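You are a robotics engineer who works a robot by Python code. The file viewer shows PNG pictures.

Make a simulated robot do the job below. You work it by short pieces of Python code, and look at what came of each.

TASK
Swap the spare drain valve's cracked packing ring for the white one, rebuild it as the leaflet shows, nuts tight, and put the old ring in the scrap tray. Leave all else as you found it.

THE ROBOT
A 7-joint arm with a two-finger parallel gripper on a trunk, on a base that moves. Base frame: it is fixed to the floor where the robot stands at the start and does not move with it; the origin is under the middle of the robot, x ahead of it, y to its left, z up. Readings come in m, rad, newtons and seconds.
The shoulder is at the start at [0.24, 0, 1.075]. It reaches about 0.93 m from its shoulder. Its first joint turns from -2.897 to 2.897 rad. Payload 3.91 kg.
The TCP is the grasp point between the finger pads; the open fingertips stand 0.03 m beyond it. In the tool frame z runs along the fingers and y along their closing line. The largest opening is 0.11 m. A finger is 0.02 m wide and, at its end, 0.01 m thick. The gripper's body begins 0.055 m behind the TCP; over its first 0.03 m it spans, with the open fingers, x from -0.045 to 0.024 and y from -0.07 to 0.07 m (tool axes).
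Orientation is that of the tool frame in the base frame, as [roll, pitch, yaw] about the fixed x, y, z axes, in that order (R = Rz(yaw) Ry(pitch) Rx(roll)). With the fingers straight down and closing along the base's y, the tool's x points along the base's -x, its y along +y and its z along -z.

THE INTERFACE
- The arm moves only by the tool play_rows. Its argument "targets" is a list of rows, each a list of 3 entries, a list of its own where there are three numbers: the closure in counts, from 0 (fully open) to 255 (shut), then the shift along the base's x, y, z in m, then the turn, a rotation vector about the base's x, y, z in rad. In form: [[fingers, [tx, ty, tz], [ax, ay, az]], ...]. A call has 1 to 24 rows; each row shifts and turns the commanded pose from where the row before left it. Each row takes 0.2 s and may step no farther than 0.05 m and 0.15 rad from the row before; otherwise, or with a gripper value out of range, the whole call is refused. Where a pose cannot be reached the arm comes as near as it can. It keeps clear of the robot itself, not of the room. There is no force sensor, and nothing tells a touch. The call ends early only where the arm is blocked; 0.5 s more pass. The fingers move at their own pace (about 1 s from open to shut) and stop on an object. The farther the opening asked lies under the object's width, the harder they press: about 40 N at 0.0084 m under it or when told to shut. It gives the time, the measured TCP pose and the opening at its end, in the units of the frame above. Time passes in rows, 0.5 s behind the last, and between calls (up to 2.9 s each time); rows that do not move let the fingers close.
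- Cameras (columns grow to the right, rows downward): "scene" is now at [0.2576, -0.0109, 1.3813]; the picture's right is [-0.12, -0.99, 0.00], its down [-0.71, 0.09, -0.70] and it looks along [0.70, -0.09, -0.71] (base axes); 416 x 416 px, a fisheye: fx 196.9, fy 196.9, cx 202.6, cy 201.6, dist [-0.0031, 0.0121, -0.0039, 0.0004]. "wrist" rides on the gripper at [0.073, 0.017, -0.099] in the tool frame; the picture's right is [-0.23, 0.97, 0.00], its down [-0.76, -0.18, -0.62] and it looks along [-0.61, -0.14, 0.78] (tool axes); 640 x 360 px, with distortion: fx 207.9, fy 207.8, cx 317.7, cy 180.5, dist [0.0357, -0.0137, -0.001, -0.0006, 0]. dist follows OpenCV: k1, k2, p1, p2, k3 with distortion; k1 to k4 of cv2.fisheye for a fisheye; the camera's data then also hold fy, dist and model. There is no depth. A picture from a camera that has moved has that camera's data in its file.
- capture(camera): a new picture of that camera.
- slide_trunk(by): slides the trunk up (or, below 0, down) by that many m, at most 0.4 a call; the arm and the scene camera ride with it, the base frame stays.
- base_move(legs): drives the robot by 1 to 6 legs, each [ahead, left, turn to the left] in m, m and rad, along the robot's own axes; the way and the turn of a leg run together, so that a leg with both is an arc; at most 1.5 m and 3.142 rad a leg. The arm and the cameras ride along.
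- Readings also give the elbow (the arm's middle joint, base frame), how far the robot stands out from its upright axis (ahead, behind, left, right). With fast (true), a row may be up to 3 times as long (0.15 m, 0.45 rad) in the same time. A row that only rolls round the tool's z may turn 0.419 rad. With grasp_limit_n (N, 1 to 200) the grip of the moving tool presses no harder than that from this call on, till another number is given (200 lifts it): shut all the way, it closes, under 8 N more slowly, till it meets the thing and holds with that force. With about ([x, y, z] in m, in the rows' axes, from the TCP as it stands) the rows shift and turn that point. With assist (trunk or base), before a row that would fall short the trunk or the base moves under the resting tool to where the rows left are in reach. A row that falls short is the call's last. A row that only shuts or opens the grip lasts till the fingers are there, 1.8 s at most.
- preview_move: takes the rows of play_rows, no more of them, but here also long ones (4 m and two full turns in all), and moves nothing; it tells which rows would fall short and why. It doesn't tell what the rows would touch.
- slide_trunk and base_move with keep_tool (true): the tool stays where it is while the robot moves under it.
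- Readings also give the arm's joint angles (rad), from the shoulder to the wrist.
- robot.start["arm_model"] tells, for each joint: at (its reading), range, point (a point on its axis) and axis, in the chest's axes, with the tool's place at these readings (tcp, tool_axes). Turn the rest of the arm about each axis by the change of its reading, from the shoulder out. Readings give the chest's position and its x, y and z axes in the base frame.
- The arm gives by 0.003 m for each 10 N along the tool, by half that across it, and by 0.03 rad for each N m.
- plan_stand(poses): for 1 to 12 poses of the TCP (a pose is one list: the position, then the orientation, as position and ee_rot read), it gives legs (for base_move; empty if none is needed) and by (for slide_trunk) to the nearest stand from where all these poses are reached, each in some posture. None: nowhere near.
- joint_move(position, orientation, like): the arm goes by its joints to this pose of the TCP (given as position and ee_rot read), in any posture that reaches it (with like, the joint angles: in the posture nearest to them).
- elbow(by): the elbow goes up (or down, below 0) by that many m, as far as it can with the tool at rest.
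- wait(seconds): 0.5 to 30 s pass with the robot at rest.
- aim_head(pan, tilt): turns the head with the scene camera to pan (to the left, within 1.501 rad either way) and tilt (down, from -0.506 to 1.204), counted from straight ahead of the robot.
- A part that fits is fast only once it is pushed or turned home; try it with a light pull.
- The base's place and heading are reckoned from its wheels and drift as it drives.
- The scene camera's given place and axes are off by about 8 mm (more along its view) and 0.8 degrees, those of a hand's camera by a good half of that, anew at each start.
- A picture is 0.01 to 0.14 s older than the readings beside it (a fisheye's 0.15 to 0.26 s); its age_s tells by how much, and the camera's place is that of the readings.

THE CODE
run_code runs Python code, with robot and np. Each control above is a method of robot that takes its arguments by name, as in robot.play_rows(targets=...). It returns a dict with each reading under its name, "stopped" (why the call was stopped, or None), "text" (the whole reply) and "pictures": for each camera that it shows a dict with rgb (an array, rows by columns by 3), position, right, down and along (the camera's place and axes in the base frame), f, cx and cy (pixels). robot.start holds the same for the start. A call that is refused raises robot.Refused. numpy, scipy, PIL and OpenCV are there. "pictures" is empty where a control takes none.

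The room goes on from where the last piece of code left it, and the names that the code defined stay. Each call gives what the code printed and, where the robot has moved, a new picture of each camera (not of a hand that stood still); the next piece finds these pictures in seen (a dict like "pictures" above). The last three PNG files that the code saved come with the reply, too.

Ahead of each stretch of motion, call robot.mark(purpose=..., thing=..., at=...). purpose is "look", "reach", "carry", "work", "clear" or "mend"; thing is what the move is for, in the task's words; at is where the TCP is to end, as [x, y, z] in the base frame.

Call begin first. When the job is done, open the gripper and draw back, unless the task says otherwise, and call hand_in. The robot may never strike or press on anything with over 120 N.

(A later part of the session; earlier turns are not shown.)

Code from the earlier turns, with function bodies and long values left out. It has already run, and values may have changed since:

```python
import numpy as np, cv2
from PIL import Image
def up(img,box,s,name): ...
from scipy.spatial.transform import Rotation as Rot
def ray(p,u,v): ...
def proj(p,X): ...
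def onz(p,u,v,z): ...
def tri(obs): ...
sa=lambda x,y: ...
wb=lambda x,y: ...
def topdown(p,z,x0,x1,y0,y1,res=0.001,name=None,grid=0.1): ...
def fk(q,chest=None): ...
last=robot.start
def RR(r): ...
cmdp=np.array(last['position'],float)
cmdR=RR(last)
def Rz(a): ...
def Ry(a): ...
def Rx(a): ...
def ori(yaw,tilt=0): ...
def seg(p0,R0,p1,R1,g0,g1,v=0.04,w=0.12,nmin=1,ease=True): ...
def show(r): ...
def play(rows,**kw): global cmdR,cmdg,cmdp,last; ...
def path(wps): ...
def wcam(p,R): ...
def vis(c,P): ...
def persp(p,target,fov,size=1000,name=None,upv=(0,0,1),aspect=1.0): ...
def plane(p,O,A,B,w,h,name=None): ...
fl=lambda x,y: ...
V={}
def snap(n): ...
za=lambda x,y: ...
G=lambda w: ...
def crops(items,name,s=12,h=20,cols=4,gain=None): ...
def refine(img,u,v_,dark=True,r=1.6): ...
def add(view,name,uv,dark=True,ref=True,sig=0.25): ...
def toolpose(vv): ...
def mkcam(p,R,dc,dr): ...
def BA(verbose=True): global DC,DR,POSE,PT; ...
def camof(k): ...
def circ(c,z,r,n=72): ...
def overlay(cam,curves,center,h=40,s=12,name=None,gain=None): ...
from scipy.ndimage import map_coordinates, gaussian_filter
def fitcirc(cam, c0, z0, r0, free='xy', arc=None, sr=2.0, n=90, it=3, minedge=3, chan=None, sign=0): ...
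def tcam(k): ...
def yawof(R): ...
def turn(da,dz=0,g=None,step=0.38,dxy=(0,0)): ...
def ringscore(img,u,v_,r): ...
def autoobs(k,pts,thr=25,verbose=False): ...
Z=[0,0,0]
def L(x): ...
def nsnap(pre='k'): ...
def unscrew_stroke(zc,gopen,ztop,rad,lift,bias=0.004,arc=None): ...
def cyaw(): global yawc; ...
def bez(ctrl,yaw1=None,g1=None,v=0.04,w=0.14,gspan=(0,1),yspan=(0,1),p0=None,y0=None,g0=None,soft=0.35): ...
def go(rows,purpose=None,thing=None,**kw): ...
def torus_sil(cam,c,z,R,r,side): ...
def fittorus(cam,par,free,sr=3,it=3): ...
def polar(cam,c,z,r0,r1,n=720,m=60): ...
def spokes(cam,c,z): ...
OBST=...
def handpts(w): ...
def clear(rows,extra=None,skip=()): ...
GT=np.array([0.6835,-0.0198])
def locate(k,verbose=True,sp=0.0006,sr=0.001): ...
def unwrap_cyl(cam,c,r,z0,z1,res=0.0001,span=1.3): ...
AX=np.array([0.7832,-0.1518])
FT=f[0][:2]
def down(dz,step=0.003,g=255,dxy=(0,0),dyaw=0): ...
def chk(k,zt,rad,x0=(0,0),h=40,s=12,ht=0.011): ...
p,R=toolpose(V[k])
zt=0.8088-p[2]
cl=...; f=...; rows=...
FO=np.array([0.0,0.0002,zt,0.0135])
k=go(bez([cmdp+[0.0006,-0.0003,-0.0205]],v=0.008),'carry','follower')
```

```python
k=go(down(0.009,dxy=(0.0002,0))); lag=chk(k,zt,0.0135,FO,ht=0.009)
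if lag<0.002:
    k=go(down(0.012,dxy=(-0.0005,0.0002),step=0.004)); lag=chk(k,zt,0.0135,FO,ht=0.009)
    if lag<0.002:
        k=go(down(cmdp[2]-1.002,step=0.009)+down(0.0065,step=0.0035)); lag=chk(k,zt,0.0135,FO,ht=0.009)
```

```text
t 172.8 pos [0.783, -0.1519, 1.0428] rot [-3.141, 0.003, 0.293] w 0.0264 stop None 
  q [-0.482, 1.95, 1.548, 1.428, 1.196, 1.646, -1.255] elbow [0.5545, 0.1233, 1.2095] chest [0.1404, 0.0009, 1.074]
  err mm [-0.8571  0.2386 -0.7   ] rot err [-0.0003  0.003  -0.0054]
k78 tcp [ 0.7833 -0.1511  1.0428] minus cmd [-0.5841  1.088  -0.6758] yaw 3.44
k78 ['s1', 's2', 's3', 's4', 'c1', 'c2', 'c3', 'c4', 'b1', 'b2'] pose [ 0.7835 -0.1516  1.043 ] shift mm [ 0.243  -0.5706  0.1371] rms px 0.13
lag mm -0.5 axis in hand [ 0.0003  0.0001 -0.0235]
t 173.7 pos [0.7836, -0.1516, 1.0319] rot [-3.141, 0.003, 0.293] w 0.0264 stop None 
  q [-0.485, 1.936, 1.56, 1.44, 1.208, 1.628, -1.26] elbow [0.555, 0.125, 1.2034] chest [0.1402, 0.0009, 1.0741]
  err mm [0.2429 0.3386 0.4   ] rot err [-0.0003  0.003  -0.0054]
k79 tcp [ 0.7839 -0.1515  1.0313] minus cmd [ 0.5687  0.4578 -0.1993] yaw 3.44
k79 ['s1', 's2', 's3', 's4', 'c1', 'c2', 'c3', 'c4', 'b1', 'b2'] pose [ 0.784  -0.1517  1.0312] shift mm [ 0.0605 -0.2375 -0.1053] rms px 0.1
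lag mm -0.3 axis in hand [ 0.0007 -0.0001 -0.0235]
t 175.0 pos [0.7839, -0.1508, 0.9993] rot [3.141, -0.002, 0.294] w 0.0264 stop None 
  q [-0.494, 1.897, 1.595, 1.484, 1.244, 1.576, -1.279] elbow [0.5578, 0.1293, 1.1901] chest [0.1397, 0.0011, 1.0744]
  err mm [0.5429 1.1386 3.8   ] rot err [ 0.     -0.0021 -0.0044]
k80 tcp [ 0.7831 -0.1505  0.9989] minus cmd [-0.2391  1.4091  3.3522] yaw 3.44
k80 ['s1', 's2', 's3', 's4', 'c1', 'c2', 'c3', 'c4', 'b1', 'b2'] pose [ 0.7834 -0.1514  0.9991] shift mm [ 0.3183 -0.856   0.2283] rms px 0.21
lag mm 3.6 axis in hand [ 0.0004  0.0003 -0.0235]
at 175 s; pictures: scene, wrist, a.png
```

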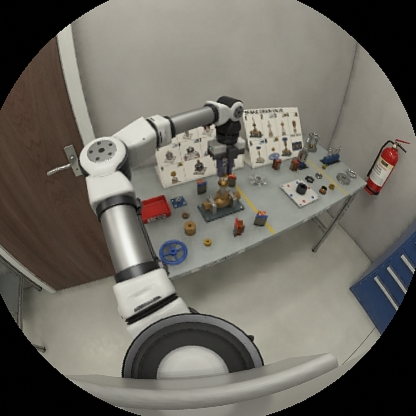

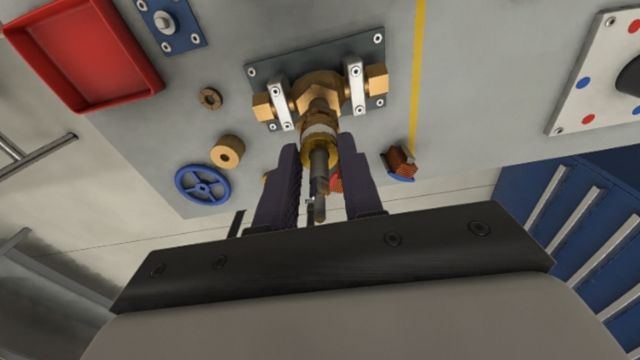

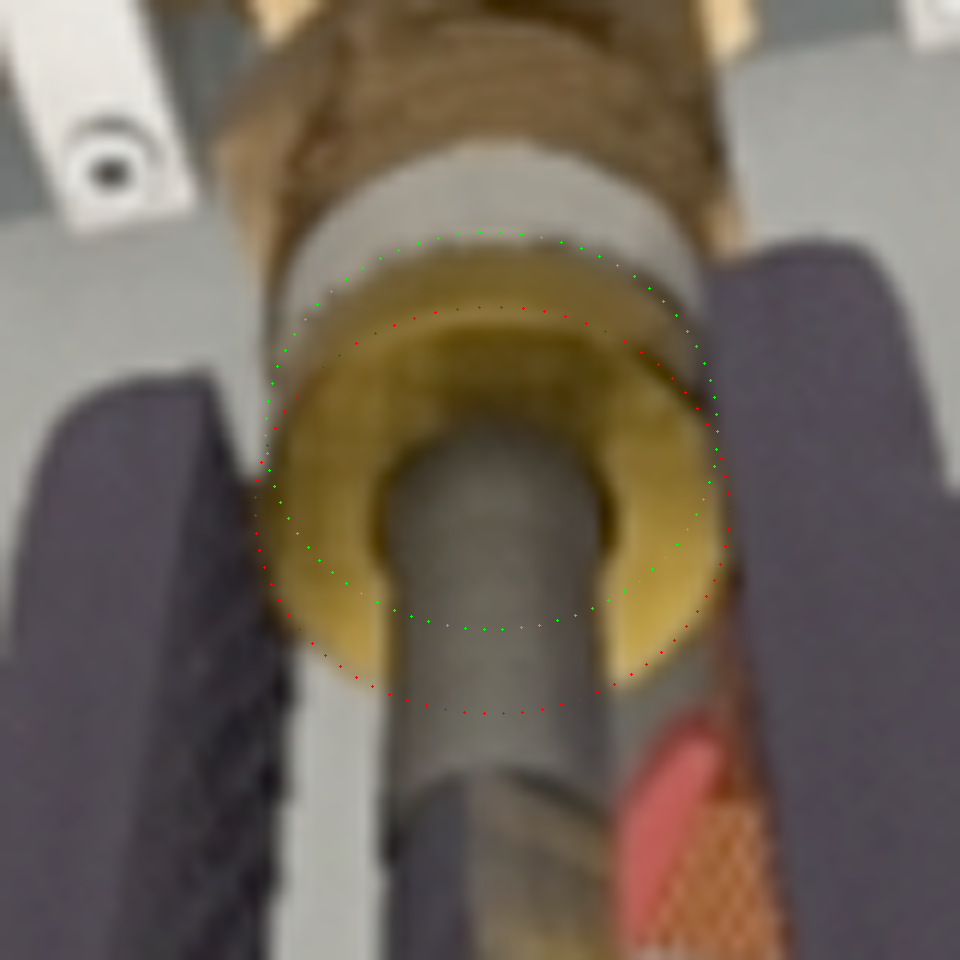

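```python
k=go([[255,[0,0,0.0035],Z],[G(0.04),Z,Z]],'clear','follower'); KFS=k
p,R=locate(k); print('follower top',fitcirc(camof(k),AX,0.9755,0.0134,'zr',sr=2))
OBST['gland']=(AX,0.0135,0.8,0.976)
rows=bez([(*(AX+[-0.025,-0.008]),1.05),(0.69,-0.17,1.06),(0.68,-0.03,1.02),(*GT,0.96),(*GT,0.874)],yaw1=3.44,g1=G(0.056),gspan=(0,0.5),soft=0.25,v=0.045)
cl=clear(rows)
if min(cl.values())>0.004:
    k=go(rows,'reach','gland nut'); p,R=toolpose(V[k])
    f=fitcirc(tcam(k),(0,0),0.835-p[2],0.0205,'xyr',sr=5); print(f); f=f[0]
    overlay(tcam(k),[circ(f,f[2],f[3]),circ(f,f[2]-0.035,f[3])],f[:3],h=50,s=10,gain=0.7,name='a.png');
```

```text
t 175.9 pos [0.7823, -0.1497, 0.9975] rot [-3.141, -0.002, 0.294] w 0.0401 stop None 
  q [-0.497, 1.899, 1.595, 1.491, 1.244, 1.573, -1.283] elbow [0.5578, 0.1293, 1.1901] chest [0.1401, 0.0009, 1.0741]
  err mm [-1.0571  2.2386 -1.5   ] rot err [ 0.0012 -0.0017 -0.0044]
k81 tcp [ 0.782  -0.1509  0.9976] minus cmd [-1.3971  1.0006 -1.365 ] yaw 3.44
k81 ['s1', 's2', 's3', 's4', 'c1', 'c2', 'c3', 'c4', 'b1', 'b2'] pose [ 0.7825 -0.1516  0.9979] shift mm [ 0.5884 -0.7     0.267 ] rms px 0.21
follower top (array([ 0.7832, -0.1518,  0.9757,  0.0134]), 0.2098203710705397, 71)
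9 rows; clearance {'stem': 0.014, 'gland': 0.0078, 'body': 0.0569, 'pole1': 0.0915, 'pole2': 0.1227, 'nut': 0.0582, 'wheelT': 0.0381, 'glandT': 0.011, 'tray': 0.0999, 'stand': 0.1298, 'tc0': 0.087, 'tc1': 0.1095, 'tc2': 0.1287, 'tc3': 0.1385, 'tc4': 0.15, 'tc5': 0.0926, 'tc6': 0.1048, 'tc7': 0.1208, 'tc8': 0.1388, 'pipe': 0.0395, 'oldT': 0.0624}
t 178.1 pos [0.6834, -0.0186, 0.8723] rot [-3.14, 0.004, 0.292] w 0.0551 stop None 
  q [-0.96, 1.7, 1.649, 2.016, 1.484, 1.447, -1.337] elbow [0.4741, 0.2725, 1.12] chest [0.1402, -0.0002, 1.0772]
  err mm [-0.1  1.2 -1.7] rot err [ 0.0004  0.0043 -0.0064]
k82 tcp [ 0.6835 -0.0193  0.8727] minus cmd [-0.0236  0.5445 -1.3034] yaw 3.44
(array([-0.0011,  0.0016, -0.0377,  0.0206]), 0.10888267822419762, 85)
at 178 s; pictures: scene, wrist, a.png
```

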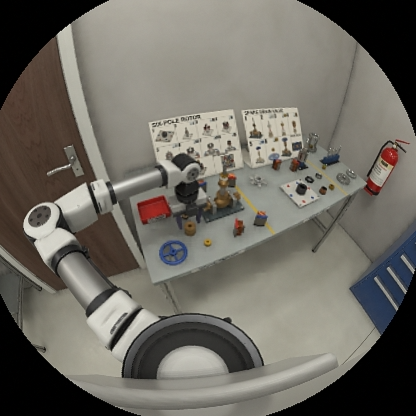

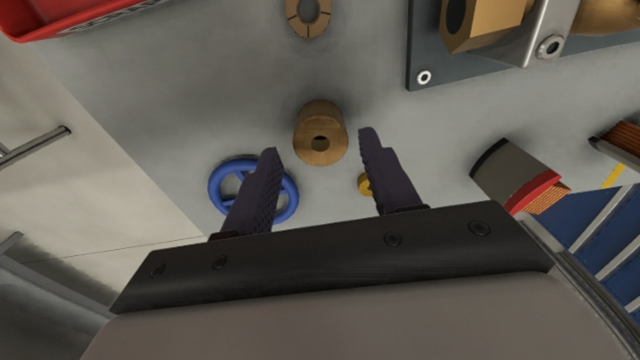

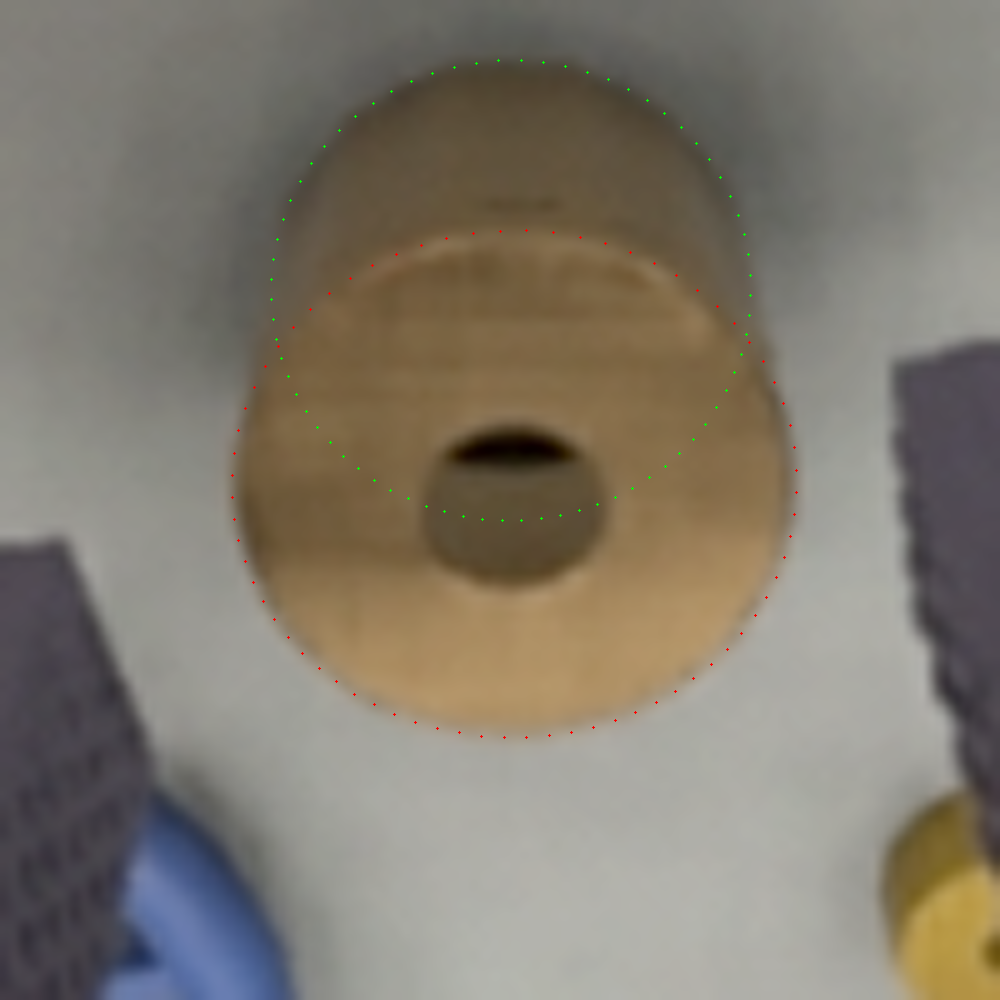

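```python
k=go(bez([cmdp*[1,1,0]+[0.001,-0.0008,0.8435]],v=0.015,g1=G(0.05))+[[255,Z,Z]],'reach','gland nut',grasp_limit_n=200); p,R=toolpose(V[k]); KG3=k
zt=0.835-p[2]; f=fitcirc(tcam(k),(0,0),zt,0.0205,'xy',sr=3); print(f); GO=f[0]
if 0.039<last['grip_width']<0.043:
    off=(Rz(5.05)@np.r_[GO[:2],0])[:2]; T=AX-off; print(T)
    rows=bez([(*GT,1.07),(0.71,-0.06,1.16),(*T,1.145),(*T,1.085)],yaw1=5.05,yspan=(0.08,0.9),soft=0.2)
    cl=clear(rows,extra=circ((0,0),-zt+0.035,0.0205,12),skip=('glandT',))
    if min(cl.values())>0.005:
        k=go(rows,'carry','gland nut'); del OBST['glandT']
        f=fitcirc(tcam(k),GO,zt,0.0205,'xy',sr=3); print(f); GO=f[0]
        chk(k,zt,0.0205,GO,ht=0.035,h=65,s=8)
```

```text
t 180.3 pos [0.683, -0.02, 0.8433] rot [-3.14, 0.004, 0.292] w 0.0413 stop None 
  q [-0.948, 1.665, 1.707, 2.007, 1.538, 1.41, -1.344] elbow [0.4822, 0.2737, 1.1073] chest [0.1402, -0.0002, 1.0772]
  err mm [-1.5  0.6 -0.2] rot err [ 0.0004  0.0043 -0.0064]
k83 tcp [ 0.6837 -0.02    0.8433] minus cmd [-0.8277  0.6404 -0.1501] yaw 3.44
(array([-0.0002,  0.0002, -0.0083,  0.0205]), 0.10199975320939403, 83)
[ 0.7831 -0.1521]
16 rows; clearance {'stem': 0.0162, 'gland': 0.066, 'body': 0.042, 'pole1': 0.0727, 'pole2': 0.1037, 'nut': 0.048, 'wheelT': 0.0276, 'tray': 0.0986, 'stand': 0.1047, 'tc0': 0.0843, 'tc1': 0.0978, 'tc2': 0.1045, 'tc3': 0.1162, 'tc4': 0.1296, 'tc5': 0.0913, 'tc6': 0.1035, 'tc7': 0.1143, 'tc8': 0.1287, 'pipe': 0.0395, 'oldT': 0.0406}
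t 183.9 pos [0.7815, -0.1537, 1.0842] rot [-3.14, 0.002, 1.904] w 0.0413 stop None 
  q [-0.468, 2.002, 1.517, 1.37, 1.154, 1.702, -2.847] elbow [0.5465, 0.113, 1.2274] chest [0.1405, -0.0006, 1.0752]
  err mm [-1.6113 -1.6419 -0.8   ] rot err [-0.0024  0.0008 -0.0044]
k84 tcp [ 0.7818 -0.154   1.084 ] minus cmd [-1.2954 -1.9111 -0.9958] yaw 5.05
(array([-0.0003,  0.0002, -0.0083,  0.0205]), 0.1029149602693481, 77)
k84 ['s1', 's4', 'c1', 'c2', 'c4'] pose [ 0.7821 -0.1535  1.0843] shift mm [0.253  0.4408 0.281 ] rms px 0.11
lag mm -0.7 axis in hand [-0.0013  0.0016 -0.0083]
at 184 s; pictures: scene, wrist, a.png
```

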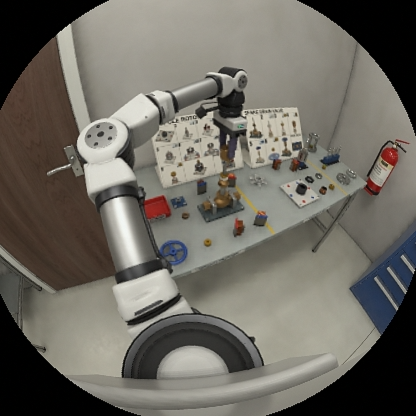

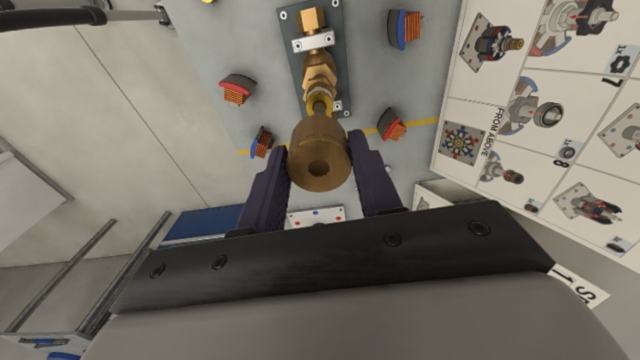

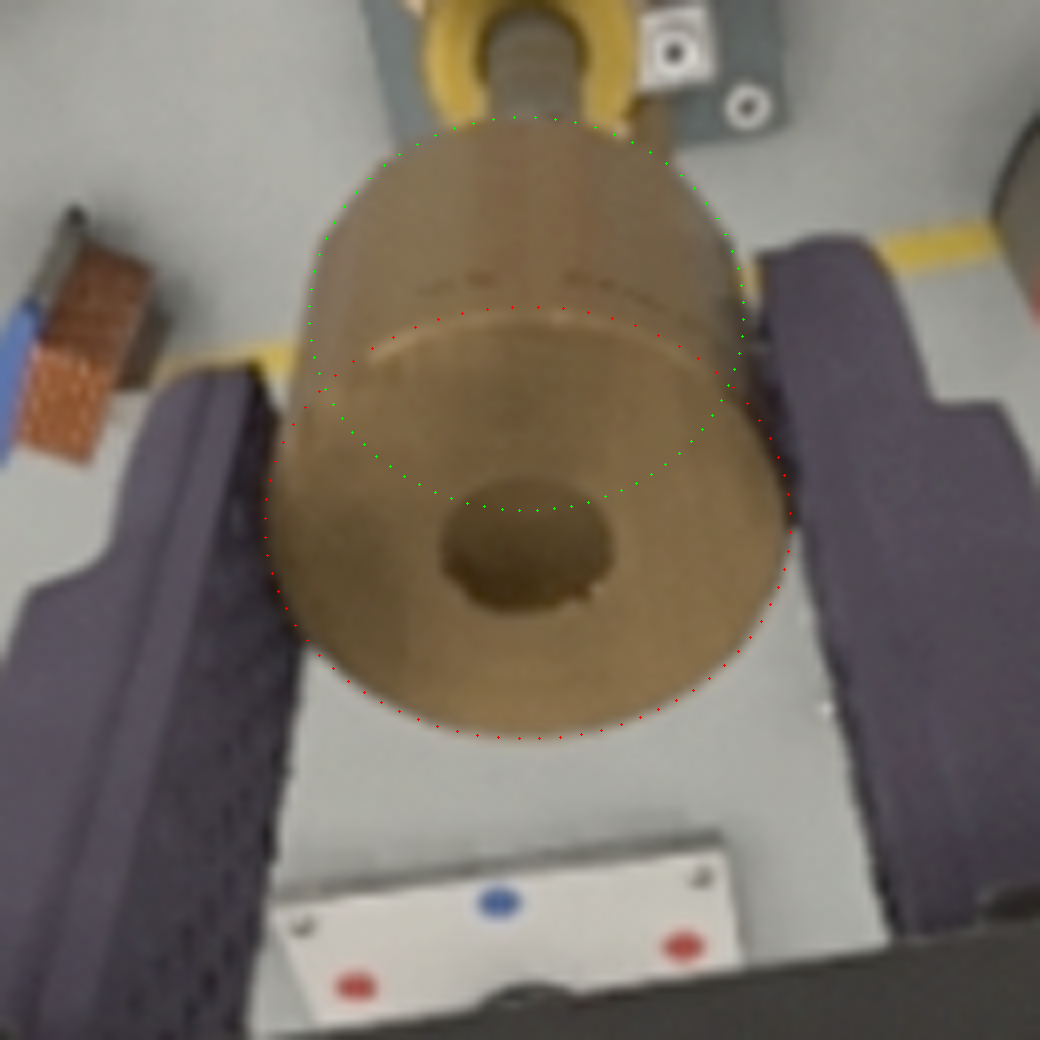

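```python
k=go(bez([np.r_[T+[0.0004,0.0006],1.034]],v=0.013),'carry','gland nut'); chk(k,zt,0.0205,GO,ht=0.035,h=50,s=10); print(GO)
```

```text
t 185.6 pos [0.7833, -0.1498, 1.0329] rot [-3.14, 0.002, 1.904] w 0.0413 stop None 
  q [-0.489, 1.944, 1.566, 1.447, 1.199, 1.62, -2.873] elbow [0.5521, 0.1258, 1.2073] chest [0.1404, -0.0006, 1.0752]
  err mm [-0.2113  1.6581 -1.1   ] rot err [-0.0024  0.0008 -0.0044]
k85 tcp [ 0.783  -0.1501  1.0331] minus cmd [-0.4959  1.3565 -0.9172] yaw 5.05
k85 ['s1', 's3', 's4', 'c1', 'c2'] pose [ 0.7834 -0.1512  1.033 ] shift mm [ 0.3355 -1.0584 -0.0706] rms px 0.13
lag mm -1.0 axis in hand [ 0.0005 -0.0003 -0.0084]
[-0.0003  0.0002 -0.0083  0.0205]
at 186 s; pictures: scene, wrist, a.png
```

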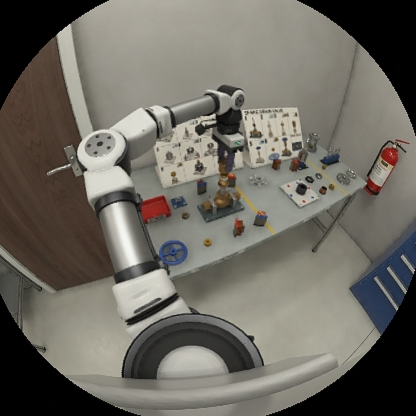

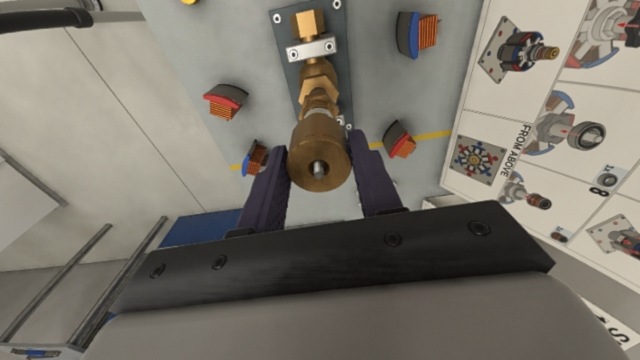

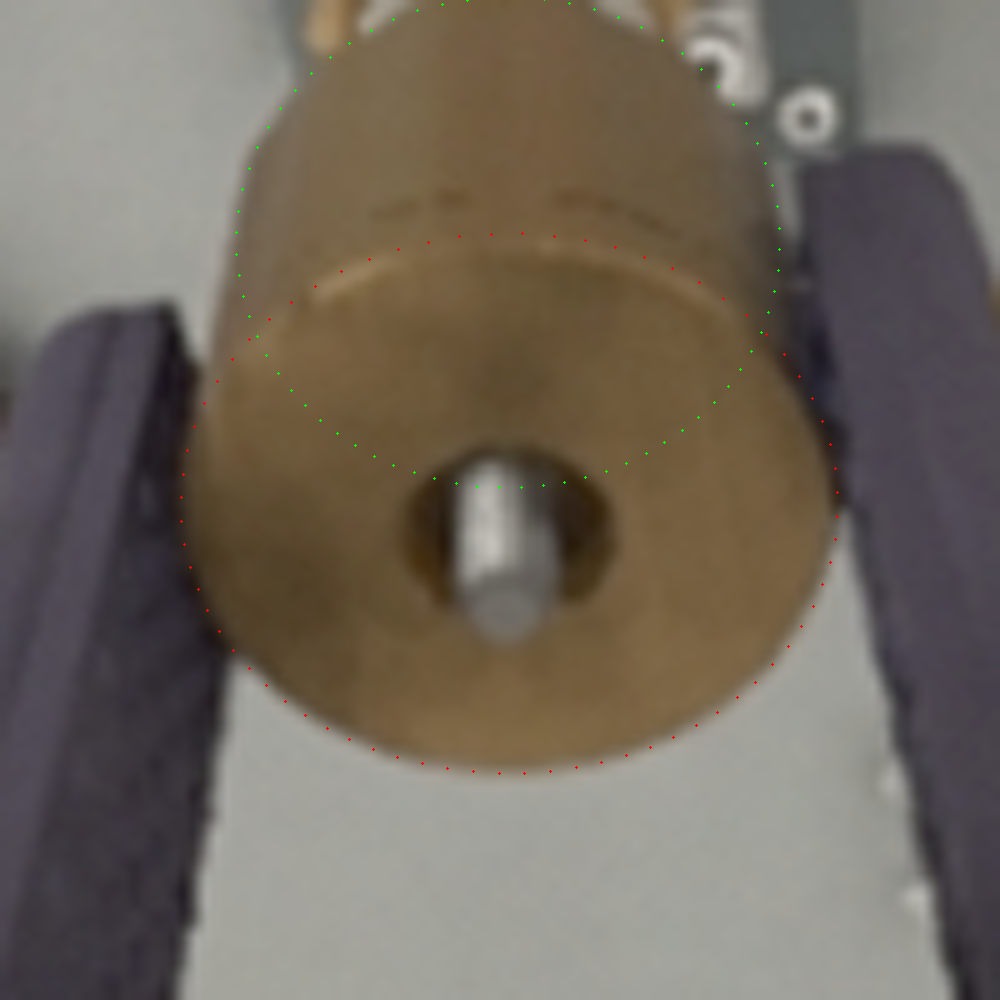

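```python
k=go(down(0.009,dxy=(-0.0003,-0.0007))); lag=chk(k,zt,0.0205,GO,ht=0.035,h=55,s=9)
if lag<0.002:
    k=go(down(0.013,step=0.0045)); lag=chk(k,zt,0.0205,GO,ht=0.035,h=55,s=9)
    if lag<0.002:
        k=go(down(cmdp[2]-0.999,step=0.007)+down(0.007,step=0.0035)); lag=chk(k,zt,0.0205,GO,ht=0.035,h=55,s=9)
```

```text
t 186.6 pos [0.7821, -0.1518, 1.0256] rot [-3.14, 0.002, 1.904] w 0.0413 stop None 
  q [-0.49, 1.934, 1.574, 1.457, 1.208, 1.607, -2.876] elbow [0.5536, 0.1266, 1.2059] chest [0.1405, -0.0006, 1.0752]
  err mm [-1.1113  0.3581  0.6   ] rot err [-0.0024  0.0008 -0.0044]
k86 tcp [ 0.7829 -0.152   1.0253] minus cmd [-0.3027  0.1837  0.3271] yaw 5.05
k86 ['s1', 's3', 's4', 'c1', 'c2'] pose [ 0.7835 -0.1522  1.0252] shift mm [ 0.5467 -0.2112 -0.1417] rms px 0.2
lag mm 0.2 axis in hand [-0.0005 -0.0001 -0.0083]
t 187.6 pos [0.7844, -0.1507, 1.011] rot [-3.14, 0.0, 1.904] w 0.0413 stop None 
  q [-0.49, 1.92, 1.59, 1.47, 1.22, 1.587, -2.883] elbow [0.5561, 0.127, 1.1971] chest [0.1404, -0.0006, 1.0752]
  err mm [ 1.1887  1.4581 -1.    ] rot err [-0.0005  0.0015 -0.0044]
k87 tcp [ 0.7841 -0.1513  1.0113] minus cmd [ 0.8514  0.8373 -0.6566] yaw 5.05
k87 ['s1', 's3', 'c1', 'c2'] pose [ 0.7839 -0.1523  1.0117] shift mm [-0.199  -0.9372  0.3883] rms px 0.36
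lag mm -0.3 axis in hand [-0.0007 -0.0005 -0.0084]
t 188.7 pos [0.7836, -0.1518, 0.9965] rot [-3.141, -0.002, 1.907] w 0.0413 stop None 
  q [-0.492, 1.902, 1.607, 1.487, 1.237, 1.566, -2.892] elbow [0.5555, 0.1304, 1.1907] chest [0.14, -0.0003, 1.0755]
  err mm [0.3887 0.3581 4.5   ] rot err [ 0.0017  0.0012 -0.0014]
k88 tcp [ 0.7838 -0.1521  0.9967] minus cmd [0.6223 0.0752 4.7015] yaw 5.05
k88 ['s1', 's3', 'c1', 'c2'] pose [ 0.7834 -0.152   0.9971] shift mm [-0.4578  0.0419  0.377 ] rms px 0.5
lag mm 5.1 axis in hand [-0.0003 -0.0001 -0.0084]
at 189 s; pictures: scene, wrist, a.png
```

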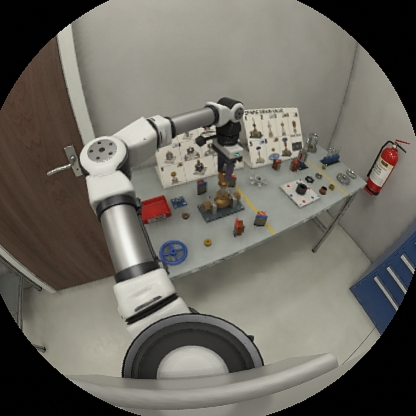

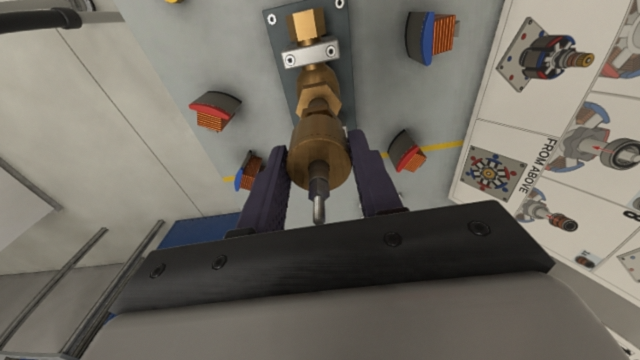

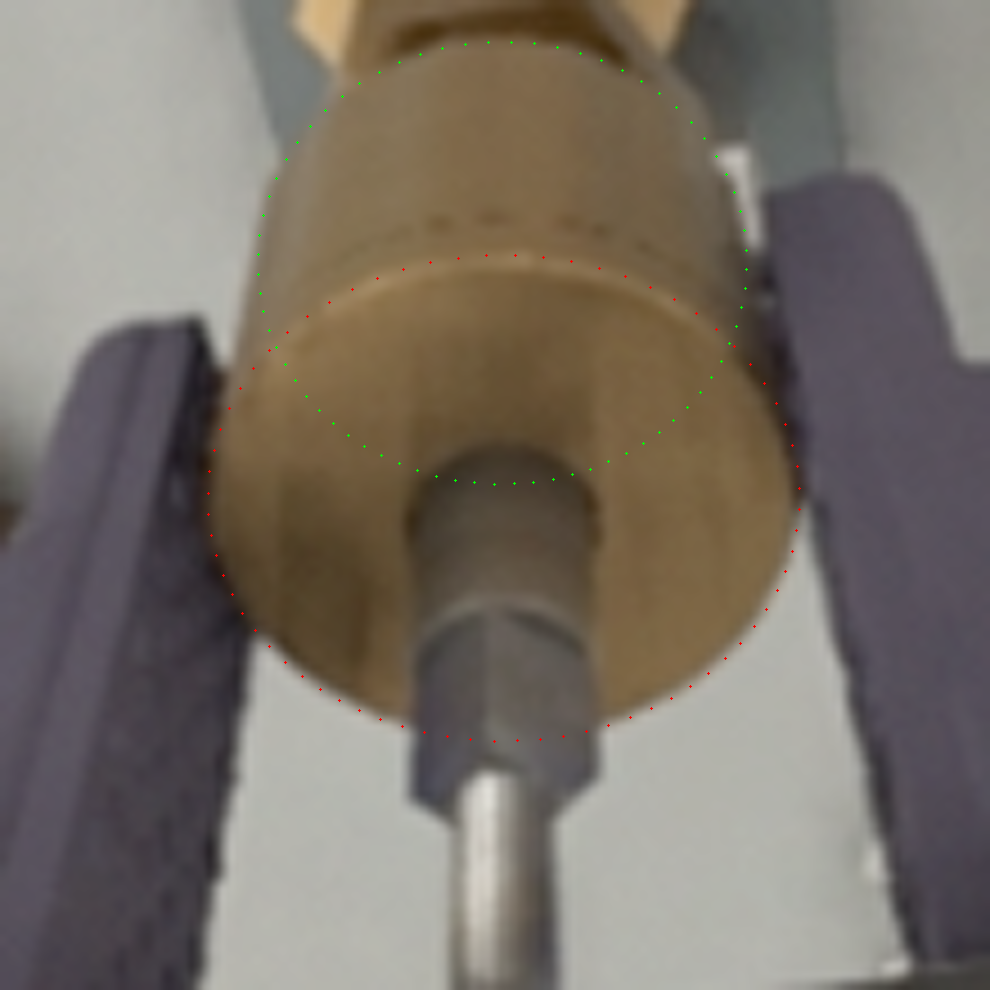

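```python
k=go(turn(-2.9,0.0003,step=0.38,dxy=(AX-cmdp[:2])),'work','gland nut'); lag=chk(k,zt,0.0205,GO,ht=0.035,h=55,s=9)
print(fitcirc(tcam(k),GO,zt,0.0205,'xy',sr=3))
k=go(turn(-2.95,-0.0007,step=0.41)); lag=chk(k,zt,0.0205,GO,ht=0.035,h=55,s=9)
print(fitcirc(tcam(k),GO,zt,0.0205,'xy',sr=3)); print('top',fitcirc(camof(k),AX,0.987,0.0205,'z',sr=3))
```

```text
t 191.0 pos [0.7834, -0.152, 0.9954] rot [3.141, -0.001, -0.991] w 0.0413 stop None 
  q [-0.483, 1.747, 1.435, 1.484, 1.403, 1.719, -0.031] elbow [0.5726, 0.1338, 1.1405] chest [0.1388, 0.0004, 1.0738]
  err mm [ 0.2 -0.2  3.1] rot err [-0.0012 -0.0001  0.0006]
k89 tcp [ 0.7833 -0.152   0.9964] minus cmd [ 0.1411 -0.2188  4.1372] yaw 2.15
k89 ['s2', 's4', 'c3', 'c4'] pose [ 0.7833 -0.1522  0.9968] shift mm [-0.0897 -0.2261  0.3671] rms px 0.6
lag mm 4.5 axis in hand [ 0.0004 -0.0002 -0.0083]
(array([-0.0003,  0.0002, -0.0083,  0.0205]), 0.3926953730429107, 83)
t 193.1 pos [0.784, -0.1512, 0.9942] rot [-3.141, -0.002, 2.343] w 0.0413 stop None 
  q [-0.476, 1.698, 1.389, 1.487, 1.456, 1.763, 2.909] elbow [0.5719, 0.1337, 1.1266] chest [0.1401, 0.0005, 1.0742]
  err mm [0.8 0.6 2.6] rot err [0.001  0.0018 0.0014]
k90 tcp [ 0.7842 -0.1519  0.9945] minus cmd [ 0.9993 -0.116   2.9155] yaw -0.8
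k90 ['s2', 's3', 'c1', 'c2'] pose [ 0.7836 -0.1522  0.9948] shift mm [-0.6141 -0.2693  0.2414] rms px 0.44
lag mm 3.2 axis in hand [-0.0005 -0.     -0.0084]
(array([-0.0005,  0.0002, -0.0083,  0.0205]), 0.10500231809476882, 77)
top (array([ 0.7832, -0.1518,  0.9865,  0.0205]), 0.20130219334238245, 79)
at 193 s; pictures: scene, wrist, a.png
```

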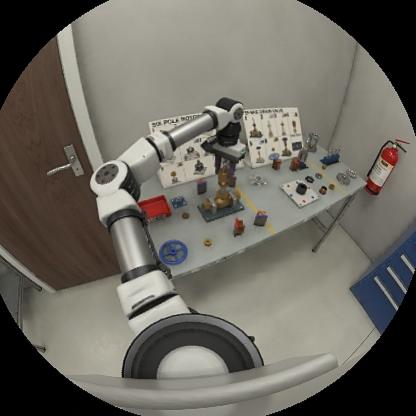

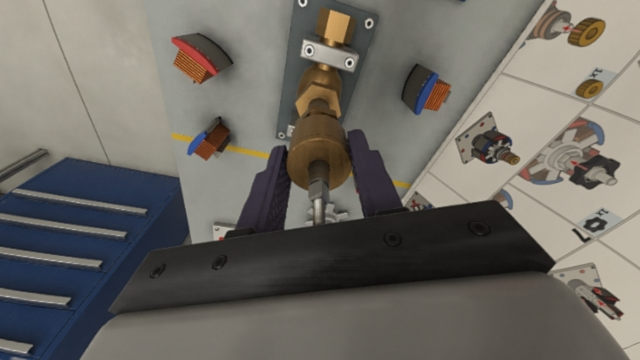

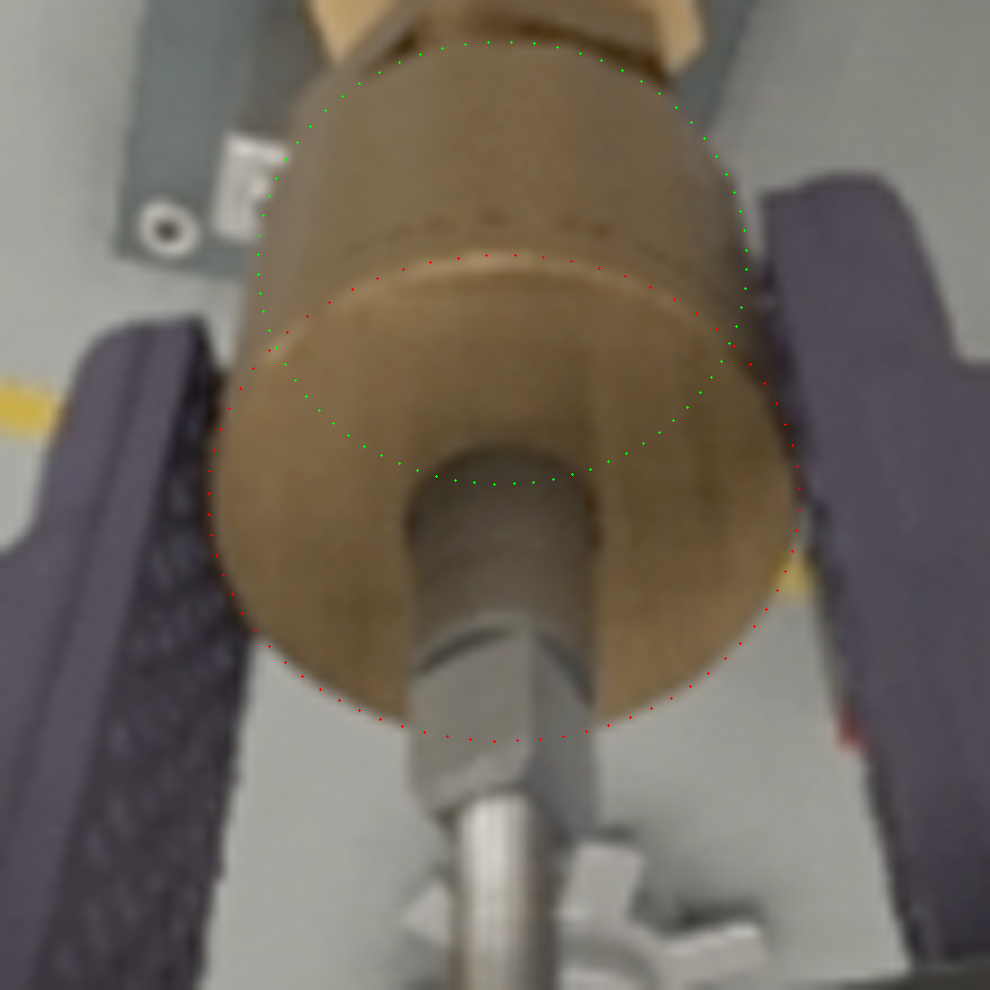

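```python
def gdepth(k,zt0=-0.0078):
    c=tcam(k); f=fitcirc(c,(0,0),zt0,0.0205,'xy',sr=3,arc=[(-100,100)])[0]
    # re-seat the height so that the nut lies on the tool's axis in x
    f2=fitcirc(c,(0,f[1]),zt0,0.0205,'yz',sr=3,arc=[(-100,100)])[0]
    zs=np.arange(0.010,0.040,0.0001); img=c['rgb'].astype(float).mean(2)
    prof=[]
    for a in np.radians([150,160,170,180,190,200,210]):
        P=np.c_[np.full(len(zs),0.0059*np.cos(a)),np.full(len(zs),f2[1]+0.0059*np.sin(a)),f2[2]+zs]; uv=proj(c,P)
        prof.append(map_coordinates(img,[uv[:,1],uv[:,0]],order=3))
    pr=np.mean(prof,0); return zs,pr,f,f2
import matplotlib
```

```text
Traceback (most recent call last):
  File "code81", line 12, in <module>
    import matplotlib
ModuleNotFoundError: No module named 'matplotlib'
at 193 s; pictures: none, as the robot has not moved
```

```python
def gshift(k,ref='k37'):
    zs,a,_,fa=gdepth(ref); zs,b,_,fb=gdepth(k)
    da=np.gradient(gaussian_filter(a,3)); db=np.gradient(gaussian_filter(b,3)); sel=(zs>0.021)&(zs<0.031)
    sh=np.arange(-0.003,0.011,0.00005); sc=[np.corrcoef(da[sel],np.interp(zs[sel]-s_,zs,db))[0,1] for s_ in sh]
    j=int(np.argmax(sc)); return round(sh[j]*1000,2),round(sc[j],2)
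for kk in ('k36','k40','k42','k44','k46','k90'): print(kk,gshift(kk))
```

```text
k36 (np.float64(0.05), np.float64(0.98))
k40 (np.float64(1.8), np.float64(1.0))
k42 (np.float64(3.35), np.float64(0.99))
k44 (np.float64(5.2), np.float64(0.98))
k46 (np.float64(7.4), np.float64(0.97))
k90 (np.float64(6.0), np.float64(0.98))
at 193 s; pictures: none, as the robot has not moved
```

```python
def regrip_tighten(zc,gopen,ztop,rad,da=5.85):
    rows=[[255,L(np.array([AX[0],AX[1],zc])-cmdp),Z],[G(gopen),Z,Z]]+turn(da,g=G(gopen),step=0.41)
    play(rows); k=nsnap()
    f=fitcirc(tcam(k),(0,0),ztop,rad,'xy',sr=3); print(k,toolpose(V[k])[0],f)
    off=f[0][:2]
    if np.hypot(*off)>0.0025: raise Exception('off centre')
    pre=[]
    if np.hypot(*off)>0.0009: pre=[[G(gopen-0.004),L(Rz(yawof(cmdR))@np.r_[off*0.5,0]),Z]]
    return pre+[[255,Z,Z]]
zc=0.9945
for i in range(2):
    pre=regrip_tighten(zc,0.052,-0.0078,0.0205); d=AX-(cmdp+np.sum([r[1] for r in pre],0))[:2]
    k=go(pre+turn(-5.85,-0.0024,g=255,step=0.41,dxy=d)); print('above seat mm',gshift(k)); zc-=0.00186
lag=chk(k,zt,0.0205,GO,ht=0.035,h=55,s=9)
```

```text
t 197.5 pos [0.7823, -0.1515, 0.993] rot [3.142, 0.003, 1.911] w 0.0522 stop None 
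  q [-0.489, 1.977, 1.693, 1.491, 1.154, 1.489, -2.869] elbow [0.5497, 0.1261, 1.2111] chest [0.1404, 0.0002, 1.0738]
  err mm [-0.9  0.3 -1.5] rot err [-0.003  -0.0006  0.0026]
k91 [ 0.7828 -0.1516  0.9933] (array([-0.0004,  0.0003, -0.0078,  0.0205]), 0.10158031139240031, 72)
t 202.0 pos [0.7832, -0.1523, 0.9925] rot [3.141, 0.001, 2.339] w 0.0409 stop None 
  q [-0.478, 1.686, 1.379, 1.492, 1.47, 1.768, 2.911] elbow [0.5738, 0.1369, 1.1233] chest [0.1397, 0.001, 1.0739]
  err mm [ 0.  -0.5  0.4] rot err [-0.0003 -0.0011 -0.0026]
k92 tcp [ 0.7835 -0.152   0.9921] minus cmd [ 0.289  -0.2373  0.0481] yaw -0.8
above seat mm (np.float64(4.05), np.float64(0.99))
t 206.3 pos [0.7843, -0.1499, 0.9913] rot [-3.14, -0.001, 1.91] w 0.0521 stop None 
  q [-0.489, 1.958, 1.681, 1.489, 1.173, 1.501, -2.873] elbow [0.5527, 0.1277, 1.2104] chest [0.1393, -0.0013, 1.076]
  err mm [ 1.1   1.9  -1.34] rot err [0.0004 0.0018 0.0016]
k93 [ 0.7847 -0.1507  0.9919] (array([-0.0003, -0.0006, -0.0078,  0.0205]), 0.10929193052792283, 70)
t 210.6 pos [0.7834, -0.1508, 0.9897] rot [-3.137, -0.002, 2.341] w 0.0412 stop None 
  q [-0.478, 1.684, 1.384, 1.491, 1.468, 1.765, 2.913] elbow [0.5718, 0.1344, 1.1208] chest [0.1394, -0.0007, 1.0733]
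  err mm [ 0.2   1.   -0.54] rot err [-0.0018  0.0047 -0.0006]
k94 tcp [ 0.7827 -0.1519  0.9901] minus cmd [-0.4896 -0.0721 -0.1861] yaw -0.8
above seat mm (np.float64(2.25), np.float64(0.99))
k94 ['s2', 's3', 'c1', 'c2'] pose [ 0.7833 -0.1523  0.9897] shift mm [ 0.638  -0.4384 -0.3971] rms px 0.67
lag mm -0.6 axis in hand [-0.0005  0.0003 -0.0083]
at 211 s; pictures: scene, wrist, a.png
```

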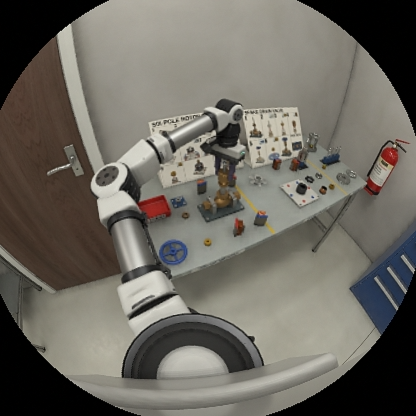

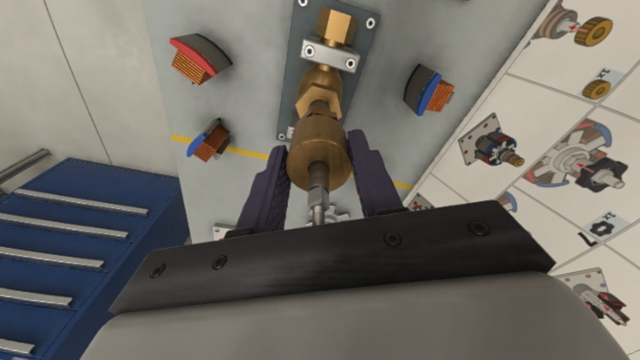

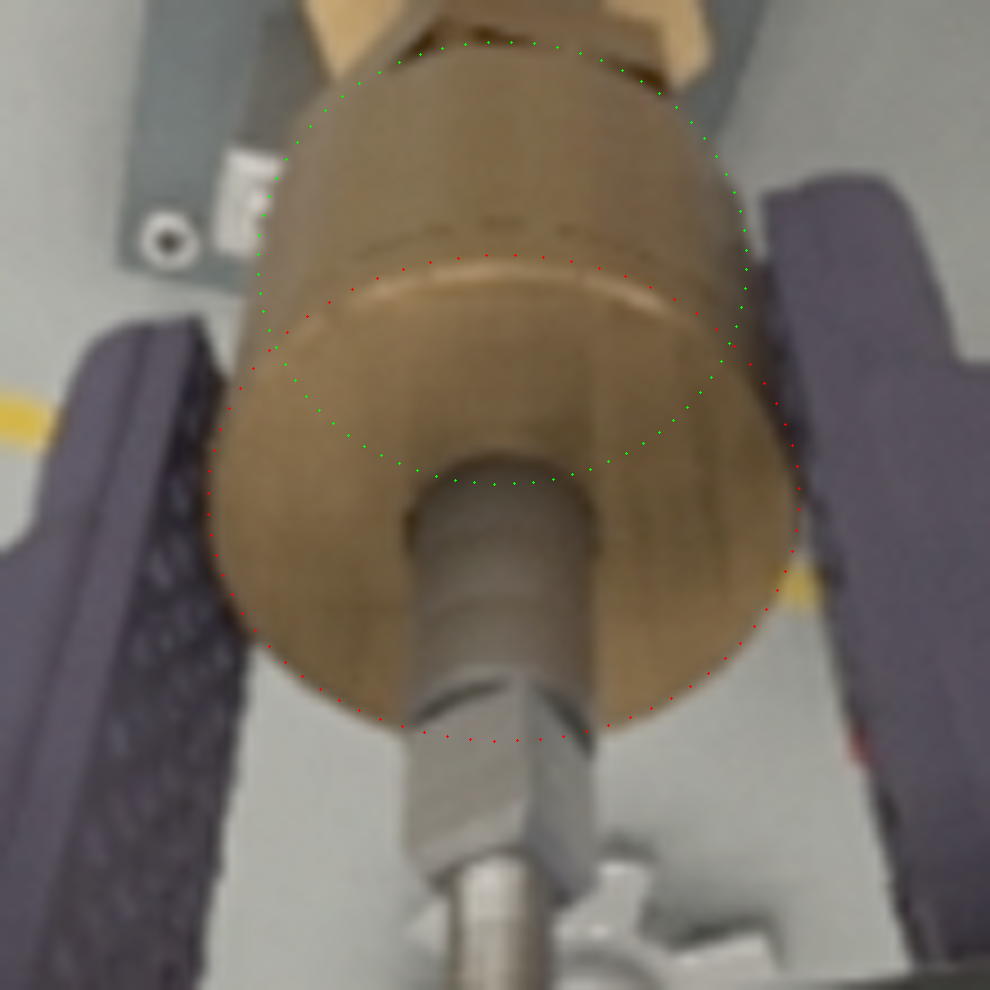

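```python
def twist(): return round(float(Rot.from_matrix(RR(last)@cmdR.T).as_rotvec()[2]),4)
pre=regrip_tighten(0.9905,0.052,-0.0078,0.0205); d=AX-(cmdp+np.sum([r[1] for r in pre],0))[:2]
k=go(pre+turn(-4.6,-0.0017,g=255,step=0.41,dxy=d)); print('twist',twist())
if twist()<0.012 and not last['stopped']:
    k=go(turn(-1.25,-0.0005,g=255,step=0.25)); print('twist',twist(),'above seat mm',gshift(k))
lag=chk(k,zt,0.0205,GO,ht=0.035,h=55,s=9)
```

```text
t 215.0 pos [0.7832, -0.1509, 0.9889] rot [3.141, 0.001, 1.907] w 0.0519 stop None 
  q [-0.492, 1.941, 1.665, 1.496, 1.194, 1.51, -2.882] elbow [0.5552, 0.1265, 1.2008] chest [0.1405, -0.0007, 1.0754]
  err mm [ 0.   0.9 -1.6] rot err [-0.0007 -0.0009 -0.0014]
k95 [ 0.7836 -0.152   0.9891] (array([ 0.0002,  0.    , -0.0078,  0.0205]), 0.49302768382808493, 79)
t 218.7 pos [0.7846, -0.1509, 0.9882] rot [-3.141, 0.002, -2.698] w 0.0413 stop None 
  q [-0.485, 1.702, 1.414, 1.496, 1.452, 1.737, 1.667] elbow [0.5704, 0.1364, 1.1299] chest [0.1399, 0.0, 1.0767]
  err mm [ 1.4  0.9 -0.6] rot err [ 0.0003 -0.0021 -0.0064]
k96 tcp [ 0.7847 -0.1511  0.9878] minus cmd [ 1.5362  0.734  -1.0227] yaw 0.45
twist -0.0064
t 220.2 pos [0.7832, -0.1528, 0.9872] rot [-3.14, 0.004, 2.337] w 0.0413 stop None 
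  q [-0.48, 1.677, 1.388, 1.497, 1.478, 1.758, 2.911] elbow [0.5711, 0.135, 1.1192] chest [0.1399, 0.0, 1.0767]
  err mm [ 0.  -1.  -1.1] rot err [-0.004  -0.0016 -0.0046]
k97 tcp [ 0.7838 -0.1525  0.9868] minus cmd [ 0.6401 -0.6586 -1.5209] yaw -0.8
twist -0.0046 above seat mm (np.float64(0.4), np.float64(1.0))
k97 ['s2', 's3', 'c1', 'c2'] pose [ 0.7836 -0.1517  0.9874] shift mm [-0.2377  0.7283  0.636 ] rms px 0.31
lag mm -0.9 axis in hand [-0.0003 -0.0003 -0.0083]
at 220 s; pictures: scene, wrist, a.png
```

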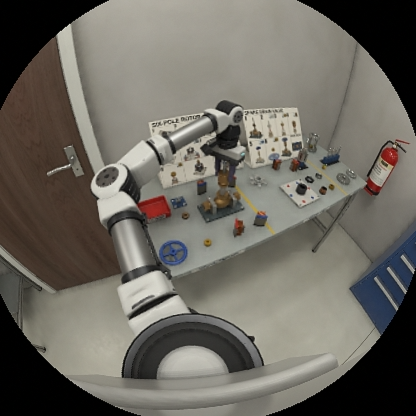

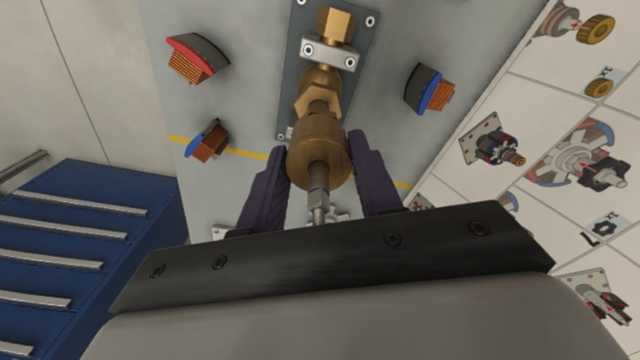

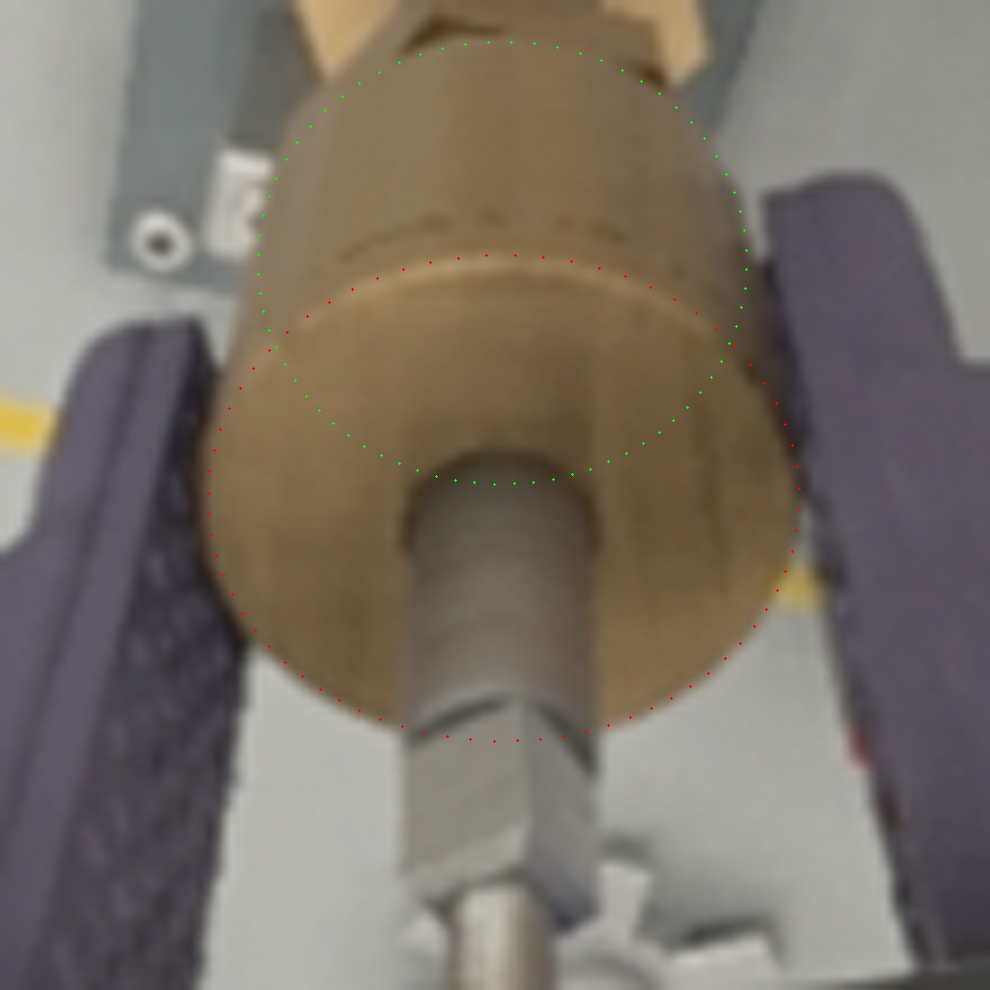

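```python
pre=regrip_tighten(0.9885,0.052,-0.0078,0.0205,da=np.pi); d=AX-(cmdp+np.sum([r[1] for r in pre],0))[:2]
k=go(pre+turn(-1.0,-0.0005,g=255,step=0.25,dxy=d)); print('twist',twist()); TK=[k]
for i in range(4):
    if twist()>0.012 or last['stopped']: break
    k=go(turn(-0.2,0,g=255,step=0.1)); print('twist',twist()); TK.append(k)
Image.fromarray(np.hstack([overlay(tcam(kk),[],[0,0,-0.012],h=45,s=6,gain=0.7) for kk in TK[-3:]])).save('a.png')
```

```text
t 223.3 pos [0.783, -0.1531, 0.9873] rot [-3.141, 0.004, -0.797] w 0.0525 stop None 
  q [-0.487, 1.768, 1.484, 1.491, 1.381, 1.677, -0.223] elbow [0.567, 0.1342, 1.1502] chest [0.1401, 0.0003, 1.0766]
  err mm [-0.2 -1.3 -1.2] rot err [0.0033 0.0024 0.003 ]
k98 [ 0.784  -0.1527  0.9871] (array([ 0.0011, -0.0007, -0.0078,  0.0205]), 0.30220097920635963, 78)
t 225.7 pos [0.7822, -0.153, 0.986] rot [-3.141, 0.005, -1.799] w 0.0413 stop None 
  q [-0.487, 1.733, 1.445, 1.497, 1.421, 1.709, 0.77] elbow [0.5692, 0.1362, 1.1376] chest [0.1401, 0.0003, 1.0765]
  err mm [-1.  -1.2 -2. ] rot err [ 0.0047 -0.0017  0.001 ]
k99 tcp [ 0.7829 -0.152   0.9863] minus cmd [-0.3113 -0.2483 -1.6644] yaw 1.342
twist 0.001
t 226.6 pos [0.7821, -0.153, 0.9859] rot [-3.141, 0.005, -1.999] w 0.0413 stop None 
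  q [-0.485, 1.726, 1.44, 1.497, 1.428, 1.714, 0.965] elbow [0.5697, 0.1354, 1.1366] chest [0.14, 0.0003, 1.0766]
  err mm [-1.1 -1.2 -2.1] rot err [ 0.0043 -0.0026  0.001 ]
k100 tcp [ 0.783  -0.1523  0.9864] minus cmd [-0.1832 -0.5217 -1.6117] yaw 1.142
twist 0.001
t 227.5 pos [0.7821, -0.153, 0.9858] rot [-3.14, 0.006, -2.192] w 0.0413 stop None 
  q [-0.485, 1.721, 1.435, 1.497, 1.435, 1.717, 1.162] elbow [0.5707, 0.1325, 1.134] chest [0.1396, 0.0004, 1.0767]
  err mm [-1.1 -1.2 -2.2] rot err [ 0.0039 -0.0048  0.008 ]
k101 tcp [ 0.7825 -0.1525  0.9869] minus cmd [-0.6838 -0.7481 -1.0642] yaw 0.942
twist 0.008
t 228.6 pos [0.782, -0.1529, 0.9857] rot [-3.141, 0.003, -2.398] w 0.0413 stop None 
  q [-0.485, 1.716, 1.428, 1.499, 1.44, 1.723, 1.363] elbow [0.57, 0.1358, 1.1311] chest [0.1398, 0.0003, 1.0767]
  err mm [-1.2 -1.1 -2.3] rot err [ 0.0016 -0.0026  0.002 ]
k102 tcp [ 0.7824 -0.1526  0.9865] minus cmd [-0.8227 -0.7606 -1.5428] yaw 0.742
twist 0.002
t 229.6 pos [0.782, -0.1528, 0.9857] rot [3.141, 0.003, -2.589] w 0.0413 stop None 
  q [-0.485, 1.71, 1.422, 1.501, 1.445, 1.726, 1.557] elbow [0.5694, 0.1402, 1.131] chest [0.14, 0.0003, 1.0766]
  err mm [-1.2 -1.  -2.3] rot err [ 0.0021 -0.0023  0.011 ]
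k103 tcp [ 0.7829 -0.1522  0.9866] minus cmd [-0.3242 -0.427  -1.4187] yaw 0.542
twist 0.011
at 230 s; pictures: scene, wrist, a.png
```

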